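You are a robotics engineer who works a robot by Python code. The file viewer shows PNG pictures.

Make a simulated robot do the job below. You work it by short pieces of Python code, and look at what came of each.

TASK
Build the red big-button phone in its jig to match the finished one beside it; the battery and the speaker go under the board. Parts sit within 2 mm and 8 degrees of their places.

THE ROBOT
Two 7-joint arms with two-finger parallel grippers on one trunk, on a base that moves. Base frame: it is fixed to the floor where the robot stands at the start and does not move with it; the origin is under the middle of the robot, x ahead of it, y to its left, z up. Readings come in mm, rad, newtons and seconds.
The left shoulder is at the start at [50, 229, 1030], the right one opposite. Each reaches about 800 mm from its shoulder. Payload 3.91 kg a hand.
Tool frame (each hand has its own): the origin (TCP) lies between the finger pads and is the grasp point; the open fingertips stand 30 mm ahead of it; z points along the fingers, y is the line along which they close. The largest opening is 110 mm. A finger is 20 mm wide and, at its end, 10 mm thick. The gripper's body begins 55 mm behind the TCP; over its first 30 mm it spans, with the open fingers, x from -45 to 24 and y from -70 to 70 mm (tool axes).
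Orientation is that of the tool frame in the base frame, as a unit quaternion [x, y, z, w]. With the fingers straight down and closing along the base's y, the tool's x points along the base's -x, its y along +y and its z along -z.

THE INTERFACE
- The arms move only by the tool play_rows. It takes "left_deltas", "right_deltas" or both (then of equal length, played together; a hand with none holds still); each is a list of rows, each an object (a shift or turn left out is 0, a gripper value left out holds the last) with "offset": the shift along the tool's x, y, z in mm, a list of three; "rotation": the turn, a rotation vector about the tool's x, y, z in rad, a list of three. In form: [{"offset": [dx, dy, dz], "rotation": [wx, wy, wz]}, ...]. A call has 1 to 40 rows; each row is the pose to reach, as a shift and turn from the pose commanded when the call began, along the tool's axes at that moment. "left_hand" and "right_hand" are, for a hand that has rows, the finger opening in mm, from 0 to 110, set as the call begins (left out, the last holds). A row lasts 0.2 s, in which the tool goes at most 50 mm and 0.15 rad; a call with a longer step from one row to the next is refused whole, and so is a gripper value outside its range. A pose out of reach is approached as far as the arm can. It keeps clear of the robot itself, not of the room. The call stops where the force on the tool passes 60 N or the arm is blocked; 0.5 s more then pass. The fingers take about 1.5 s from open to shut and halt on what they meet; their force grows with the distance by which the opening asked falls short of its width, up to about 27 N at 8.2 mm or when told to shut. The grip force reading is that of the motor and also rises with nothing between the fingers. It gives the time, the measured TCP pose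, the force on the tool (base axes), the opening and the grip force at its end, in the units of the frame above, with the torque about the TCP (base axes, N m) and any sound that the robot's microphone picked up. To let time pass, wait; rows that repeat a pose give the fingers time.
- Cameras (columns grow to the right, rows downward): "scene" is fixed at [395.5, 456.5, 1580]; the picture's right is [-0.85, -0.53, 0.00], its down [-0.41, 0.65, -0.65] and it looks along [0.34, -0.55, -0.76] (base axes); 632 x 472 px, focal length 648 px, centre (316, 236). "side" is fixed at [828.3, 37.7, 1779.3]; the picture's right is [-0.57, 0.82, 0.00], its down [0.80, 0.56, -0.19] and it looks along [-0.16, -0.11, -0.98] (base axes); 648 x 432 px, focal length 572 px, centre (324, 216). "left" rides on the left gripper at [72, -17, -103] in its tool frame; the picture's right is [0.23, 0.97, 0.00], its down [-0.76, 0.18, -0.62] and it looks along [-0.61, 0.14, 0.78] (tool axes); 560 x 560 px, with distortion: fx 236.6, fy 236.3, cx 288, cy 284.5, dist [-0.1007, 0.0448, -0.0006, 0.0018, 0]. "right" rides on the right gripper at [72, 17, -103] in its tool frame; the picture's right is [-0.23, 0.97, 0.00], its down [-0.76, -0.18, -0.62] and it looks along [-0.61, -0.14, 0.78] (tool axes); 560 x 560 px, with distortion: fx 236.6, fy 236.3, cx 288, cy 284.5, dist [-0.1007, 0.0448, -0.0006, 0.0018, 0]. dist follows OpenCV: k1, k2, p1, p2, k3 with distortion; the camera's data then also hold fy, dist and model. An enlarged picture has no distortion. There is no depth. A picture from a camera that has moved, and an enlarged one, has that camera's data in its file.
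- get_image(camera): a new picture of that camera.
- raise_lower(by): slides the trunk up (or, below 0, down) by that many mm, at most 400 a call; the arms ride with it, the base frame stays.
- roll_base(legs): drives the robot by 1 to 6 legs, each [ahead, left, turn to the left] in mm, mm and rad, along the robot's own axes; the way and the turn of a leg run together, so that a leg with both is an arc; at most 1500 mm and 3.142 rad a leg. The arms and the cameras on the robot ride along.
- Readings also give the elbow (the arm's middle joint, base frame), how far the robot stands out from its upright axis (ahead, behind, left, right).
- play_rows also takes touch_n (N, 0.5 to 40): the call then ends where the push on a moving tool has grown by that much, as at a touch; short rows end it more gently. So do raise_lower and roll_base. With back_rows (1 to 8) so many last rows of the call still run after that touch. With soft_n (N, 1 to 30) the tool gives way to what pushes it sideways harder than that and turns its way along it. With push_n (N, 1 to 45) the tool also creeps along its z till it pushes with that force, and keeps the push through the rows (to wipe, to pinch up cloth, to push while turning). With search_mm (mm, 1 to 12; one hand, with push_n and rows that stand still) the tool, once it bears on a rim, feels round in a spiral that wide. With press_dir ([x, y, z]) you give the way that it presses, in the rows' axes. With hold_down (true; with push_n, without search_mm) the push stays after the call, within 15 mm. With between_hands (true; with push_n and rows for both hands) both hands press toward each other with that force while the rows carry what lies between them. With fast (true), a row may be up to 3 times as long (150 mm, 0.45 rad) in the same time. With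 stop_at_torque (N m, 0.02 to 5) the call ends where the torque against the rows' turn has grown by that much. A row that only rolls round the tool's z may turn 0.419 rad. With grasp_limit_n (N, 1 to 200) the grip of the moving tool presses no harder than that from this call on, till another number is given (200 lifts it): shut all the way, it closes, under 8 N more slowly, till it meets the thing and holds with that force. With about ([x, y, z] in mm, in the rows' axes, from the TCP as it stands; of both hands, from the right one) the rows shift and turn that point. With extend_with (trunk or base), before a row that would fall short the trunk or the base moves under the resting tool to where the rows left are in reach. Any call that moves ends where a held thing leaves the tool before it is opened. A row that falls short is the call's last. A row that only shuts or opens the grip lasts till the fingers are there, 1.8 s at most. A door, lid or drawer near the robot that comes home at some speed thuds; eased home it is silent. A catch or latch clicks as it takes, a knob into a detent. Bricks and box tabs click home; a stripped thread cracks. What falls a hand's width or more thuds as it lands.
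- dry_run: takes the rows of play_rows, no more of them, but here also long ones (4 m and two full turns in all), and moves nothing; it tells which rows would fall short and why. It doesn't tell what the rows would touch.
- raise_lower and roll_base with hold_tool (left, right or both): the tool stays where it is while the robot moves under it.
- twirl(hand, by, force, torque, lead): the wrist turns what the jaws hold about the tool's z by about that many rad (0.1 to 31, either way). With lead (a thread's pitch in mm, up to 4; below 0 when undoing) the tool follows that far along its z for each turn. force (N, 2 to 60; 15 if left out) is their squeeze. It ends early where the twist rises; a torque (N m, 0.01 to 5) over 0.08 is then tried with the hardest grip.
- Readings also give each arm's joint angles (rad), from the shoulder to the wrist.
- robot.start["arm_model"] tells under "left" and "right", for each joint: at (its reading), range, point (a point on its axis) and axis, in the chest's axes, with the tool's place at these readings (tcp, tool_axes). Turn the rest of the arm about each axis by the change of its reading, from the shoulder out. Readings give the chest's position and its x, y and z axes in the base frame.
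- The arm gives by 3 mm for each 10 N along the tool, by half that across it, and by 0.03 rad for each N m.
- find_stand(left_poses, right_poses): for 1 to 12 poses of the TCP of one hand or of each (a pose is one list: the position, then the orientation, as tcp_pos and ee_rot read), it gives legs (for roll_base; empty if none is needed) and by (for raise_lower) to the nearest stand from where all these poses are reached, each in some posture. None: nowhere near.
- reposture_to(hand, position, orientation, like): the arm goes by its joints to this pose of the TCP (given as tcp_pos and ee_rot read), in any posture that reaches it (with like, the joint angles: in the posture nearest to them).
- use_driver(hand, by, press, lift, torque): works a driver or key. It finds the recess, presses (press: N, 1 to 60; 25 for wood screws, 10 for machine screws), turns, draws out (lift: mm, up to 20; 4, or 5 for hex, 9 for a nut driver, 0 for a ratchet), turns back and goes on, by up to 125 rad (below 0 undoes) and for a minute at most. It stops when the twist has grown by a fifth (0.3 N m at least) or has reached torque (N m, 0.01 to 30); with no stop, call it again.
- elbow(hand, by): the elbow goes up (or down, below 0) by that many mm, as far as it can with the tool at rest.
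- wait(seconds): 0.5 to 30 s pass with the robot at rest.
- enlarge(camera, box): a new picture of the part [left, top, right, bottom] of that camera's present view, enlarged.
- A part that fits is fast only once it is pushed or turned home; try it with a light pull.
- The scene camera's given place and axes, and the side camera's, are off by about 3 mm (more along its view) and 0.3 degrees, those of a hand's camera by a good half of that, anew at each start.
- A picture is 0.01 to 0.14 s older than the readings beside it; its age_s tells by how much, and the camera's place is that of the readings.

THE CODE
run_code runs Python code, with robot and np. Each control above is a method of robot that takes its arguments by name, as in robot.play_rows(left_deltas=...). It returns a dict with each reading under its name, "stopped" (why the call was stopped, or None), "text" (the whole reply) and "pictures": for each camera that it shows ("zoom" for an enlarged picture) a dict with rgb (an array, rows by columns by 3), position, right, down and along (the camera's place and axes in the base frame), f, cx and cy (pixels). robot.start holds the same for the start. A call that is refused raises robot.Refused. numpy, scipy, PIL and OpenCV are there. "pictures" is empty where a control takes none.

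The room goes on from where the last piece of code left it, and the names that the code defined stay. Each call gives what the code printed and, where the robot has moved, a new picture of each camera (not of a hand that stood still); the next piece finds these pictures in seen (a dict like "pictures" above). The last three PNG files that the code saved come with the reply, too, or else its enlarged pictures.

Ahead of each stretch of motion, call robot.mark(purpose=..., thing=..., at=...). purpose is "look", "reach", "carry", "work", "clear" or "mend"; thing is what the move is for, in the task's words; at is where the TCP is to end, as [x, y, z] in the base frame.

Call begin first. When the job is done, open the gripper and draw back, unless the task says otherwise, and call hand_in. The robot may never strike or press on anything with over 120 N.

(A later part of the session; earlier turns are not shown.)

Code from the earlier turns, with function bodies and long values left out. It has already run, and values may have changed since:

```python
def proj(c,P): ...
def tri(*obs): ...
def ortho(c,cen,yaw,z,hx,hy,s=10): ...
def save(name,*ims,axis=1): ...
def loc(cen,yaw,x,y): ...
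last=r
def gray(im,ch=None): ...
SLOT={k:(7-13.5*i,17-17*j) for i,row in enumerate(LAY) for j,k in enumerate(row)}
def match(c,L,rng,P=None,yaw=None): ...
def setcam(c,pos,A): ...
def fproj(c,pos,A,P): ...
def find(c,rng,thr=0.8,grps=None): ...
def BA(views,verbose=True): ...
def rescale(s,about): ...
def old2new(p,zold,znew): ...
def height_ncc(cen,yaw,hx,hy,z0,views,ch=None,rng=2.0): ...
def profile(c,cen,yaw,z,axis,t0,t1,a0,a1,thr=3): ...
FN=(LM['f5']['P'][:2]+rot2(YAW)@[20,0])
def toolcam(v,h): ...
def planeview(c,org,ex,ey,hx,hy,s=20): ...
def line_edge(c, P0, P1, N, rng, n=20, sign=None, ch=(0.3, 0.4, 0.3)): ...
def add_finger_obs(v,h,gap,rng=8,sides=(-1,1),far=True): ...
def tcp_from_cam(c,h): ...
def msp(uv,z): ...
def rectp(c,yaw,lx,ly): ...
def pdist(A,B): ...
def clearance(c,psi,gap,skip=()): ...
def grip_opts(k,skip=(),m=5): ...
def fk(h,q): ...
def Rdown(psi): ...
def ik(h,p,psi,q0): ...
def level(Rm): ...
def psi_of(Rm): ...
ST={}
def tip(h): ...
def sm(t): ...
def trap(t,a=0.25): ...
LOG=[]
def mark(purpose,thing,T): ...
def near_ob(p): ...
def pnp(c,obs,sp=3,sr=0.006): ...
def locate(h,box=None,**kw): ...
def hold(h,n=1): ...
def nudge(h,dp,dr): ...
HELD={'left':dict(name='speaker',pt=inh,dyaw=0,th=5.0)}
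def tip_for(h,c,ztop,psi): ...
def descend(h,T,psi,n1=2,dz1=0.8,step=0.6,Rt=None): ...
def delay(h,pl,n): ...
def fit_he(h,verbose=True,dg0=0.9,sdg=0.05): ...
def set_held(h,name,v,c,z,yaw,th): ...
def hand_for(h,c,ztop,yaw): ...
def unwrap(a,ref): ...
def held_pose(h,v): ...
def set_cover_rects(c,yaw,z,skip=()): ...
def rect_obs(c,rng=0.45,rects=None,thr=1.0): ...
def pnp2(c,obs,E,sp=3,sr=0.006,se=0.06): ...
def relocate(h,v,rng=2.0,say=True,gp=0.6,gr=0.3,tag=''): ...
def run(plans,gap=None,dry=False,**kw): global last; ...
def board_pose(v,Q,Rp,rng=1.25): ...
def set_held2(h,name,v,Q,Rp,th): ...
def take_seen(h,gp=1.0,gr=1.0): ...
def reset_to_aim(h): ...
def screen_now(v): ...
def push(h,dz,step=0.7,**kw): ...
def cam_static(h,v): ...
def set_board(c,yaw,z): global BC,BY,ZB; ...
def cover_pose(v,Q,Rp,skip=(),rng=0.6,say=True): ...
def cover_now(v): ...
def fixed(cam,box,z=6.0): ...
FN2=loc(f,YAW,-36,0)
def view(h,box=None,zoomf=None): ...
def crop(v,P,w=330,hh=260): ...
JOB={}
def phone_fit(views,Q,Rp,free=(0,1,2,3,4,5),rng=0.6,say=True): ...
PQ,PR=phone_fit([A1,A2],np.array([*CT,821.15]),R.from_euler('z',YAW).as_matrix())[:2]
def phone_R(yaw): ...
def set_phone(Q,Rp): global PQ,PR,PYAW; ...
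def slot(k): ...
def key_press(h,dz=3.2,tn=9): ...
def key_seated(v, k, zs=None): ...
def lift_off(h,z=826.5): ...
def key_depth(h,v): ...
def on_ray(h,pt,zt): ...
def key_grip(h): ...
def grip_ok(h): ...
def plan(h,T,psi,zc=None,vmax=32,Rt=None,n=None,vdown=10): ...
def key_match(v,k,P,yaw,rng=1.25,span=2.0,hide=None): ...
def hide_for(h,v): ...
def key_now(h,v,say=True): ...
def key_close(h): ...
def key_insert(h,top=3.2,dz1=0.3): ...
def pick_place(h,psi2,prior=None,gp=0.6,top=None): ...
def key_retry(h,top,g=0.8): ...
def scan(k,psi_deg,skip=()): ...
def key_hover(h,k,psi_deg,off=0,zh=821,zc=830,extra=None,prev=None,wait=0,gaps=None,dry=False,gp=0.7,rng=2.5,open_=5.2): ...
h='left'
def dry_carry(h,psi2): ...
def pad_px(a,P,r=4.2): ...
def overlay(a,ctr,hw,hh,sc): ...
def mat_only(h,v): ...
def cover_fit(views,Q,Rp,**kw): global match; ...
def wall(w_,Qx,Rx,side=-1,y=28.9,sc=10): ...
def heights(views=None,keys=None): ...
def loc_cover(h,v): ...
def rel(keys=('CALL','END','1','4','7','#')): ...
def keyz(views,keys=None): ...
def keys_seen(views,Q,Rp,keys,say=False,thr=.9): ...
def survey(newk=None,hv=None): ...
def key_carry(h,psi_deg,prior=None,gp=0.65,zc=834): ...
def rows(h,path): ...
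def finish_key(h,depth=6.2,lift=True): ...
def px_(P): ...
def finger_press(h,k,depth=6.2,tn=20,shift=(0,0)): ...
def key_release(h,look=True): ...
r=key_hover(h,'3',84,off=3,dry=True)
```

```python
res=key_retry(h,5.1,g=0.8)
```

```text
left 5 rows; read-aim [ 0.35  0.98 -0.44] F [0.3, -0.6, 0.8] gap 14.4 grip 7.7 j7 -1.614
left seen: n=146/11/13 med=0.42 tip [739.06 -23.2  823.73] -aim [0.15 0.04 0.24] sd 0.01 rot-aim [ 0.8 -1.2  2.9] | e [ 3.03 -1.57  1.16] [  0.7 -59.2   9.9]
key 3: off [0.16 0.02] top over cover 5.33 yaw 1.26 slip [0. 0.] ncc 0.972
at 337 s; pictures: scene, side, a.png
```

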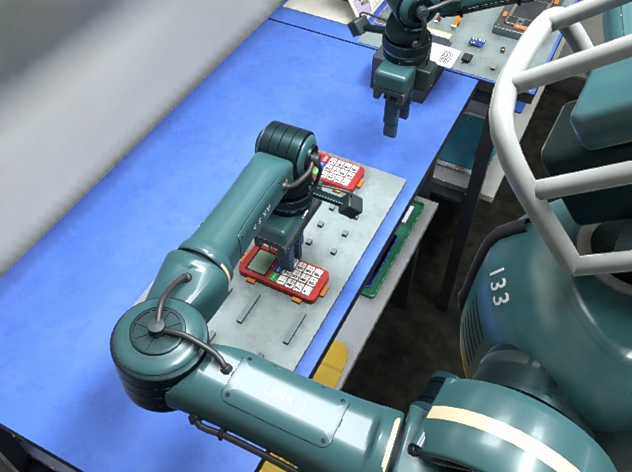

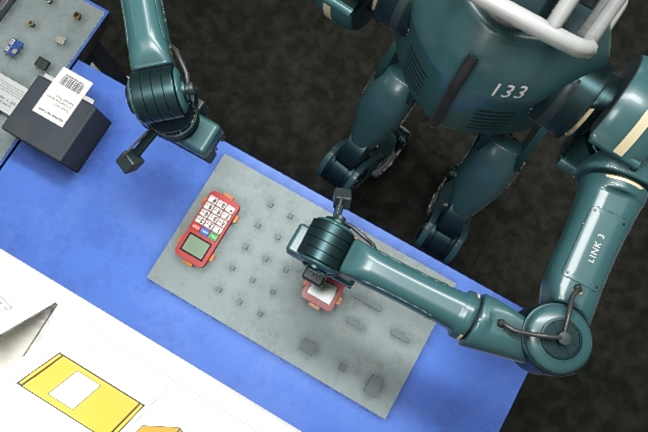

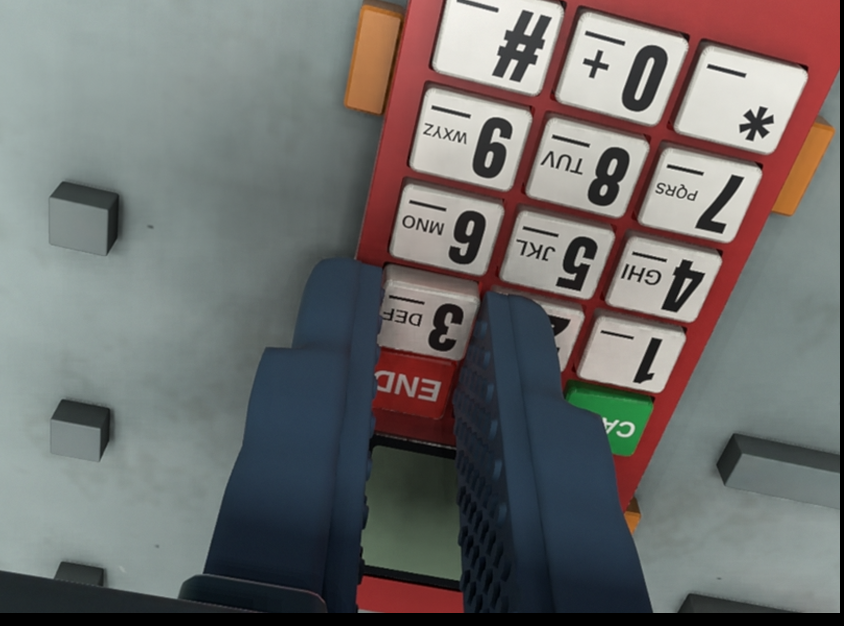

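```python
print(finish_key(h,depth=5.8))
```

```text
left 2 rows; read-aim [-2.02 -0.21  0.08] F [-0.6, 0.2, 0.4] gap 19.7 grip 0.2 j7 -1.616
left seen: n=146/11/22 med=0.50 tip [737.95 -24.21 826.64] -aim [-0.96 -0.98 -0.53] sd 0.01 rot-aim [ 0.  -0.5 -2.8] | e [ 1.93 -2.57  0.39] [  0.1 -58.8   4.8]
  3 if home: off [ 0.62 -0.12] ncc 0.984
  height if centred 3.6 sideways 0.26
  !! far from aim
left 8 rows; read-aim [0.69 1.75 4.8 ] F [0.6, 1.8, 10.5] gap 2.1 grip 0.0 j7 -1.609
  >>  ['heard: snap']
left 2 rows; read-aim [-0.31  0.55 -0.93] F [0.5, 0.1, -0.7] gap 2.4 grip 0.2 j7 -1.606
True
at 341 s; pictures: scene, left, side, a.png
```

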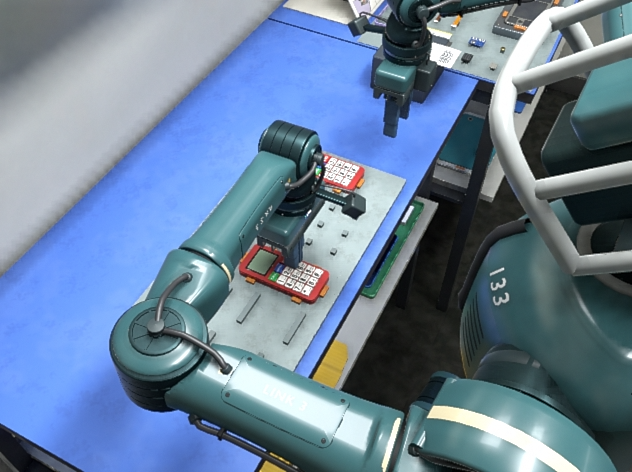

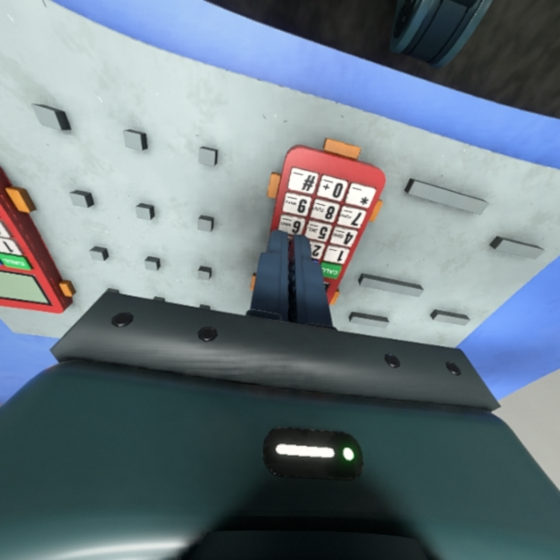

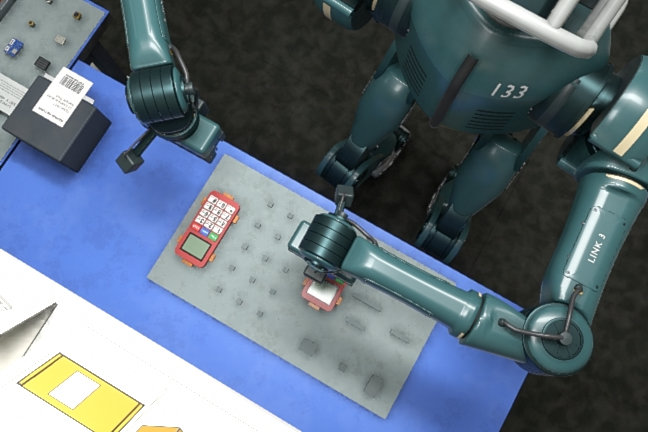

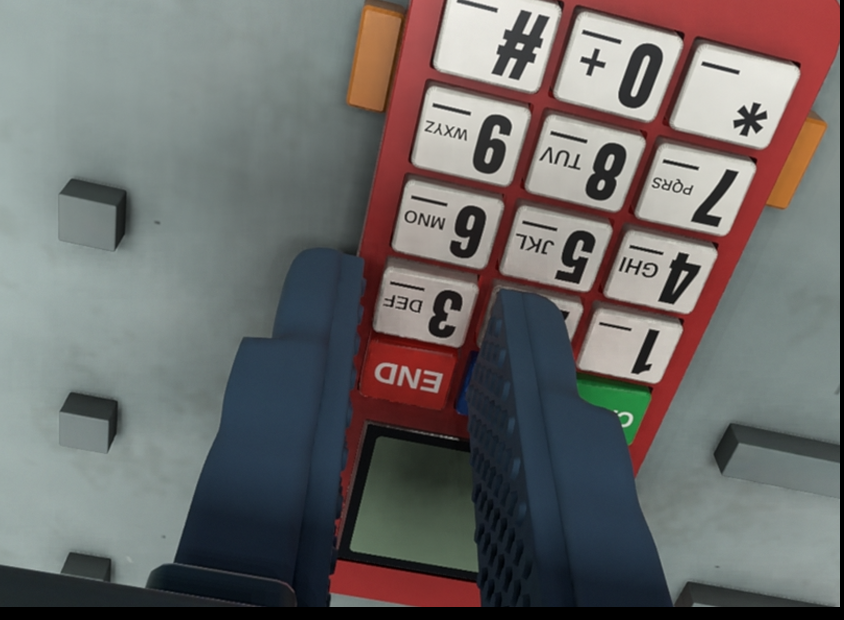

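```python
T0=tip(h); T1=np.array([715,280,905.]); N=15; t=np.arange(1,N+1); u=trap(np.clip((t-1)/(N-1),0,1),.25); P=T0+u[:,None]*(T1-T0); P[:,2]=T0[2]+(905-T0[2])*sm(t/9)
pl=([(p,ST[h]['R'].copy()) for p in P],ST[h]['psi'])
r=run({h:pl},dry=True)
if 'every row is in reach' in r['text']:
    mark('clear','phone',T1); r=run({h:pl},gap={h:40})
    A1,A2=survey('3'); save('a.png',A1['rgb'],A2['rgb'])
    for k in SLOT:
        obs=[];ys=[]
        for a in (A1,A2):
            mm=key_match(a,k,PQ+PR@[*SLOT[k],2.6],PYAW,rng=1.5)
            if mm and mm[2]>.88: obs.append((a,proj(a,mm[0])[0])); ys.append(np.degrees(mm[1]-PYAW))
        if len(obs)==2:
            X,e=tri(*obs); print(k,'off',np.round(((X-PQ)@PR)[:2]-SLOT[k],2),'top',round(X[2],2),'yaw',round(np.mean(ys),1))
        else: print(k,'views',len(obs))
    print(FN,FN2)
```

```text
every row is in reach
left 15 rows; read-aim [-2.31  1.12 -1.03] F [0.0, 0.2, -0.1] gap 40.2 grip 0.1 j7 -2.143
phone n 40 0 med 0.1 c [740.66  -6.17 821.15] yaw 5.307 slope [-3.  0.]
board in cover [-0.14 -0.02] yaw 0.01 key tops 823.73 n 14 15
placed 3: off from board place [ 0. -0.] top z 823.74 views 2
CALL off [-0.14 -0.02] top 823.73 yaw 1.2
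MENU off [-0.14 -0.01] top 823.75 yaw -1.0
END off [-0.14 -0.01] top 823.75 yaw 0.2
1 off [-0.14 -0.02] top 823.74 yaw 0.6
2 off [-0.15 -0.02] top 823.73 yaw -0.3
3 off [-0.14 -0.02] top 823.74 yaw -0.7
4 off [-0.14 -0.02] top 823.74 yaw 0.2
5 off [-0.13 -0.02] top 823.73 yaw 0.0
6 off [-0.14 -0.02] top 823.73 yaw -0.0
7 off [-0.13 -0.02] top 823.75 yaw 1.1
8 off [-0.13 -0.02] top 823.73 yaw -0.4
9 off [-0.13 -0.03] top 823.74 yaw 0.3
* off [-0.13 -0.03] top 823.73 yaw 0.1
0 off [-0.14 -0.02] top 823.72 yaw -0.6
# off [-0.14 -0.02] top 823.72 yaw -0.0
[ 804.28 -222.8 ] [ 804.22 -223.02]
at 345 s; pictures: scene, left, side, a.png
```

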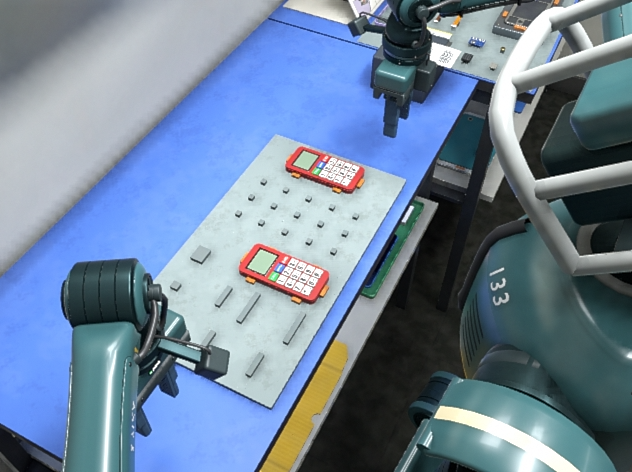

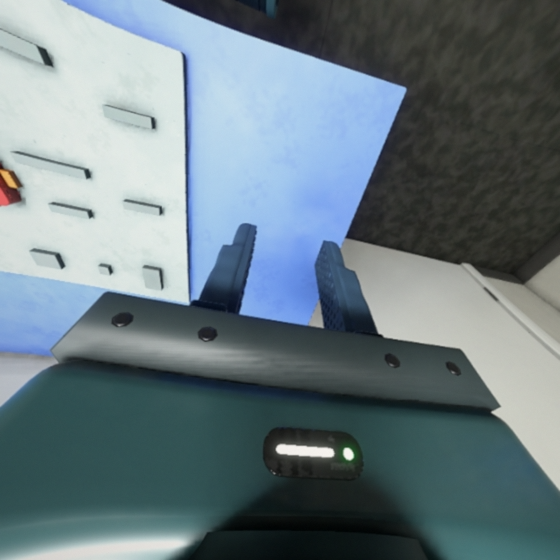

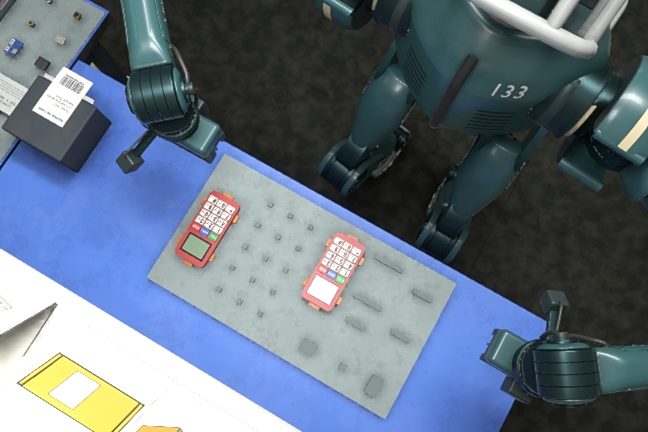

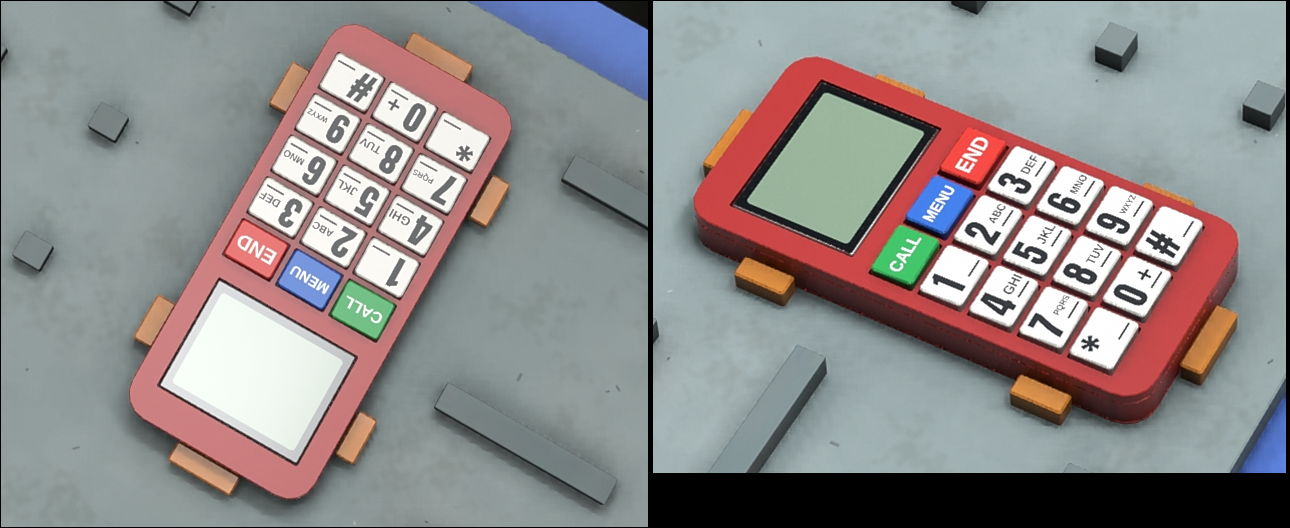

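```python
F1=fixed('side',[170,183,248,275]); F2=fixed('scene',[280,140,372,200])
Qf=np.array([*FN2,821.15]); 
obs={}
best=None
for yd in np.arange(-10,10.1,1):
    yw=np.radians(yd); mm=key_match(F1,'8',np.array([*loc(Qf,yw,*SLOT['8']),823.74]),yw,rng=1.5)
    if mm and (best is None or mm[2]>best[0]): best=(mm[2],yw)
yw=best[1]; print('finished phone yaw',np.degrees(yw),best[0])
zs=[]
for k in SLOT:
    o=[]
    for a in (F1,F2):
        mm=key_match(a,k,np.array([*loc(Qf,yw,*SLOT[k]),823.74]),yw,rng=1.5)
        if mm and mm[2]>.85: o.append((a,proj(a,mm[0])[0]))
    zs.append((k,round(tri(*o)[0][2],2) if len(o)==2 else len(o)))
print(zs)
save('a.png',ortho(A2,PQ,PYAW,823.0,68,36,7),ortho(F2,Qf,yw,823.0,68,36,7),ortho(A1,PQ,PYAW,823.0,68,36,7),ortho(F1,Qf,yw,823.0,68,36,7))
print([(r_['clock'],[l for l in r_['text'].split('\n') if 'heard' in l][0]) for r_ in LOG if 'heard' in r_['text']])
```

```text
finished phone yaw 4.0 0.9899402260780334
[('CALL', np.float64(823.75)), ('MENU', np.float64(823.75)), ('END', np.float64(823.75)), ('1', np.float64(823.74)), ('2', np.float64(823.74)), ('3', np.float64(823.75)), ('4', np.float64(823.75)), ('5', np.float64(823.74)), ('6', np.float64(823.74)), ('7', np.float64(823.77)), ('8', np.float64(823.74)), ('9', np.float64(823.74)), ('*', np.float64(823.74)), ('0', np.float64(823.74)), ('#', np.float64(823.75))]
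[(45.8, 'heard: snap'), (58.2, 'heard: snap'), (70.8, 'heard: snap'), (89.6, 'heard: snap'), (106.9, 'heard: snap'), (124.3, 'heard: snap'), (142.2, 'heard: snap'), (155.9, 'heard: snap'), (174.7, 'heard: snap'), (194.0, 'heard: snap'), (207.9, 'heard: snap, pop'), (237.7, 'heard: snap, snap'), (254.4, 'heard: snap'), (273.8, 'heard: snap'), (292.1, 'heard: snap'), (308.6, 'heard: snap'), (325.2, 'heard: snap'), (340.7, 'heard: snap')]
at 345 s; pictures: none, as the robot has not moved
```

View a.png

```text
The path a.png is not an absolute path, it should start with `/`. Maybe you meant /a.png?
```

```python
import os; print(os.path.abspath('a.png'))
save('final.png',ortho(A2,PQ,PYAW,823.0,68,36,6),ortho(F2,Qf,yw,823.0,68,36,6),ortho(A1,PQ,PYAW,823.0,68,36,6),ortho(F1,Qf,yw,823.0,68,36,6))
```

```text
/workdir/runs/start0/a.png
at 345 s; pictures: final.png
```

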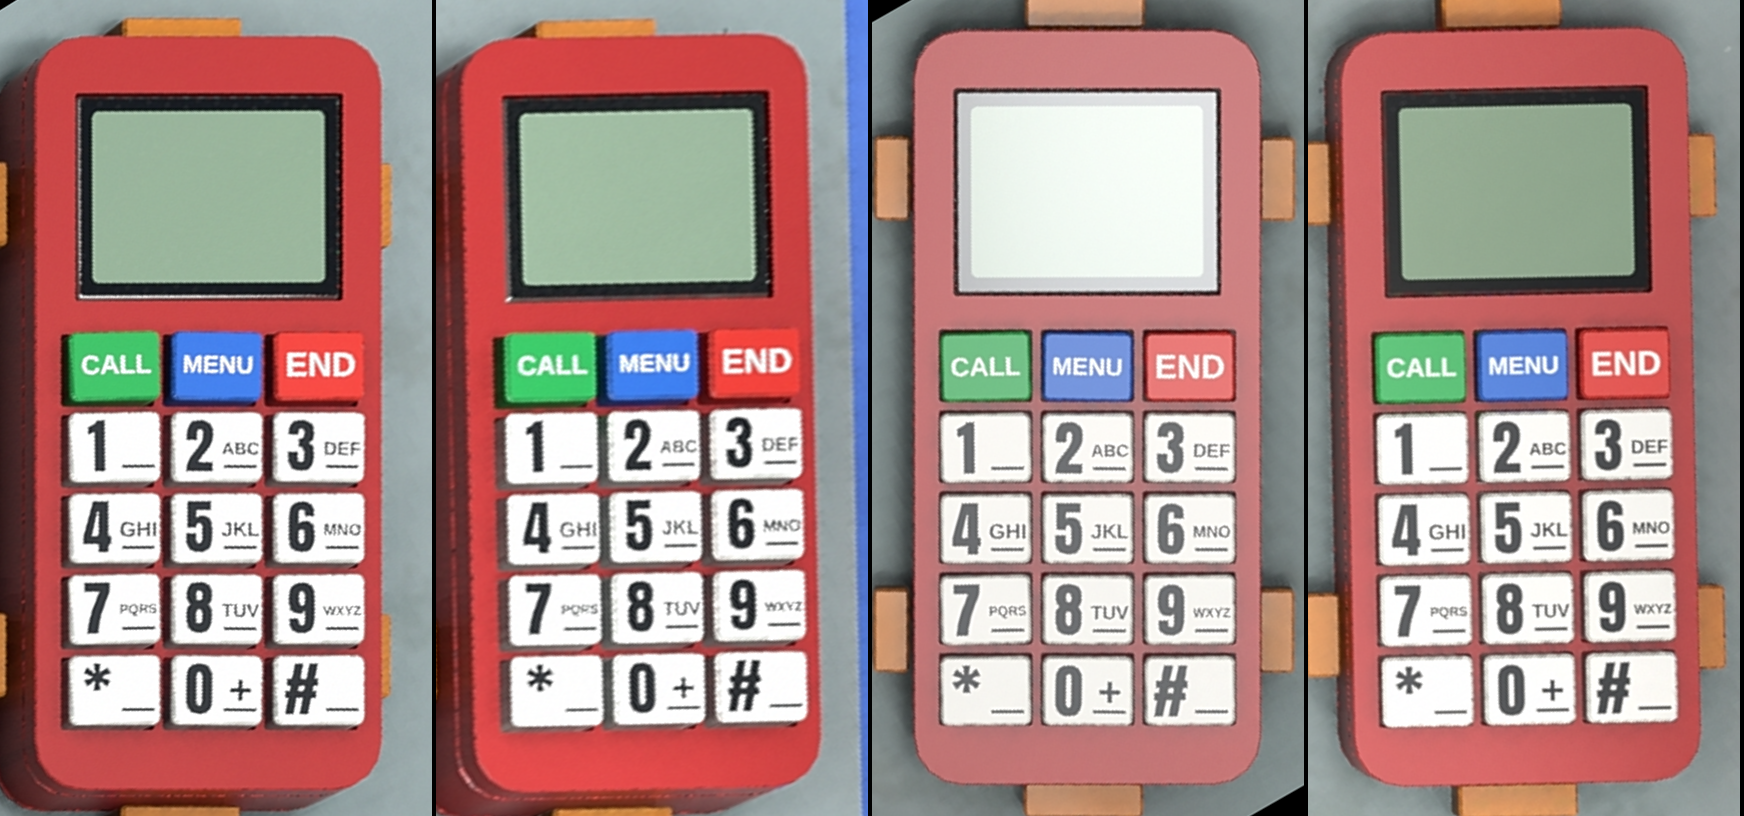

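Request:
hand_in()

```text
Handed in.
```

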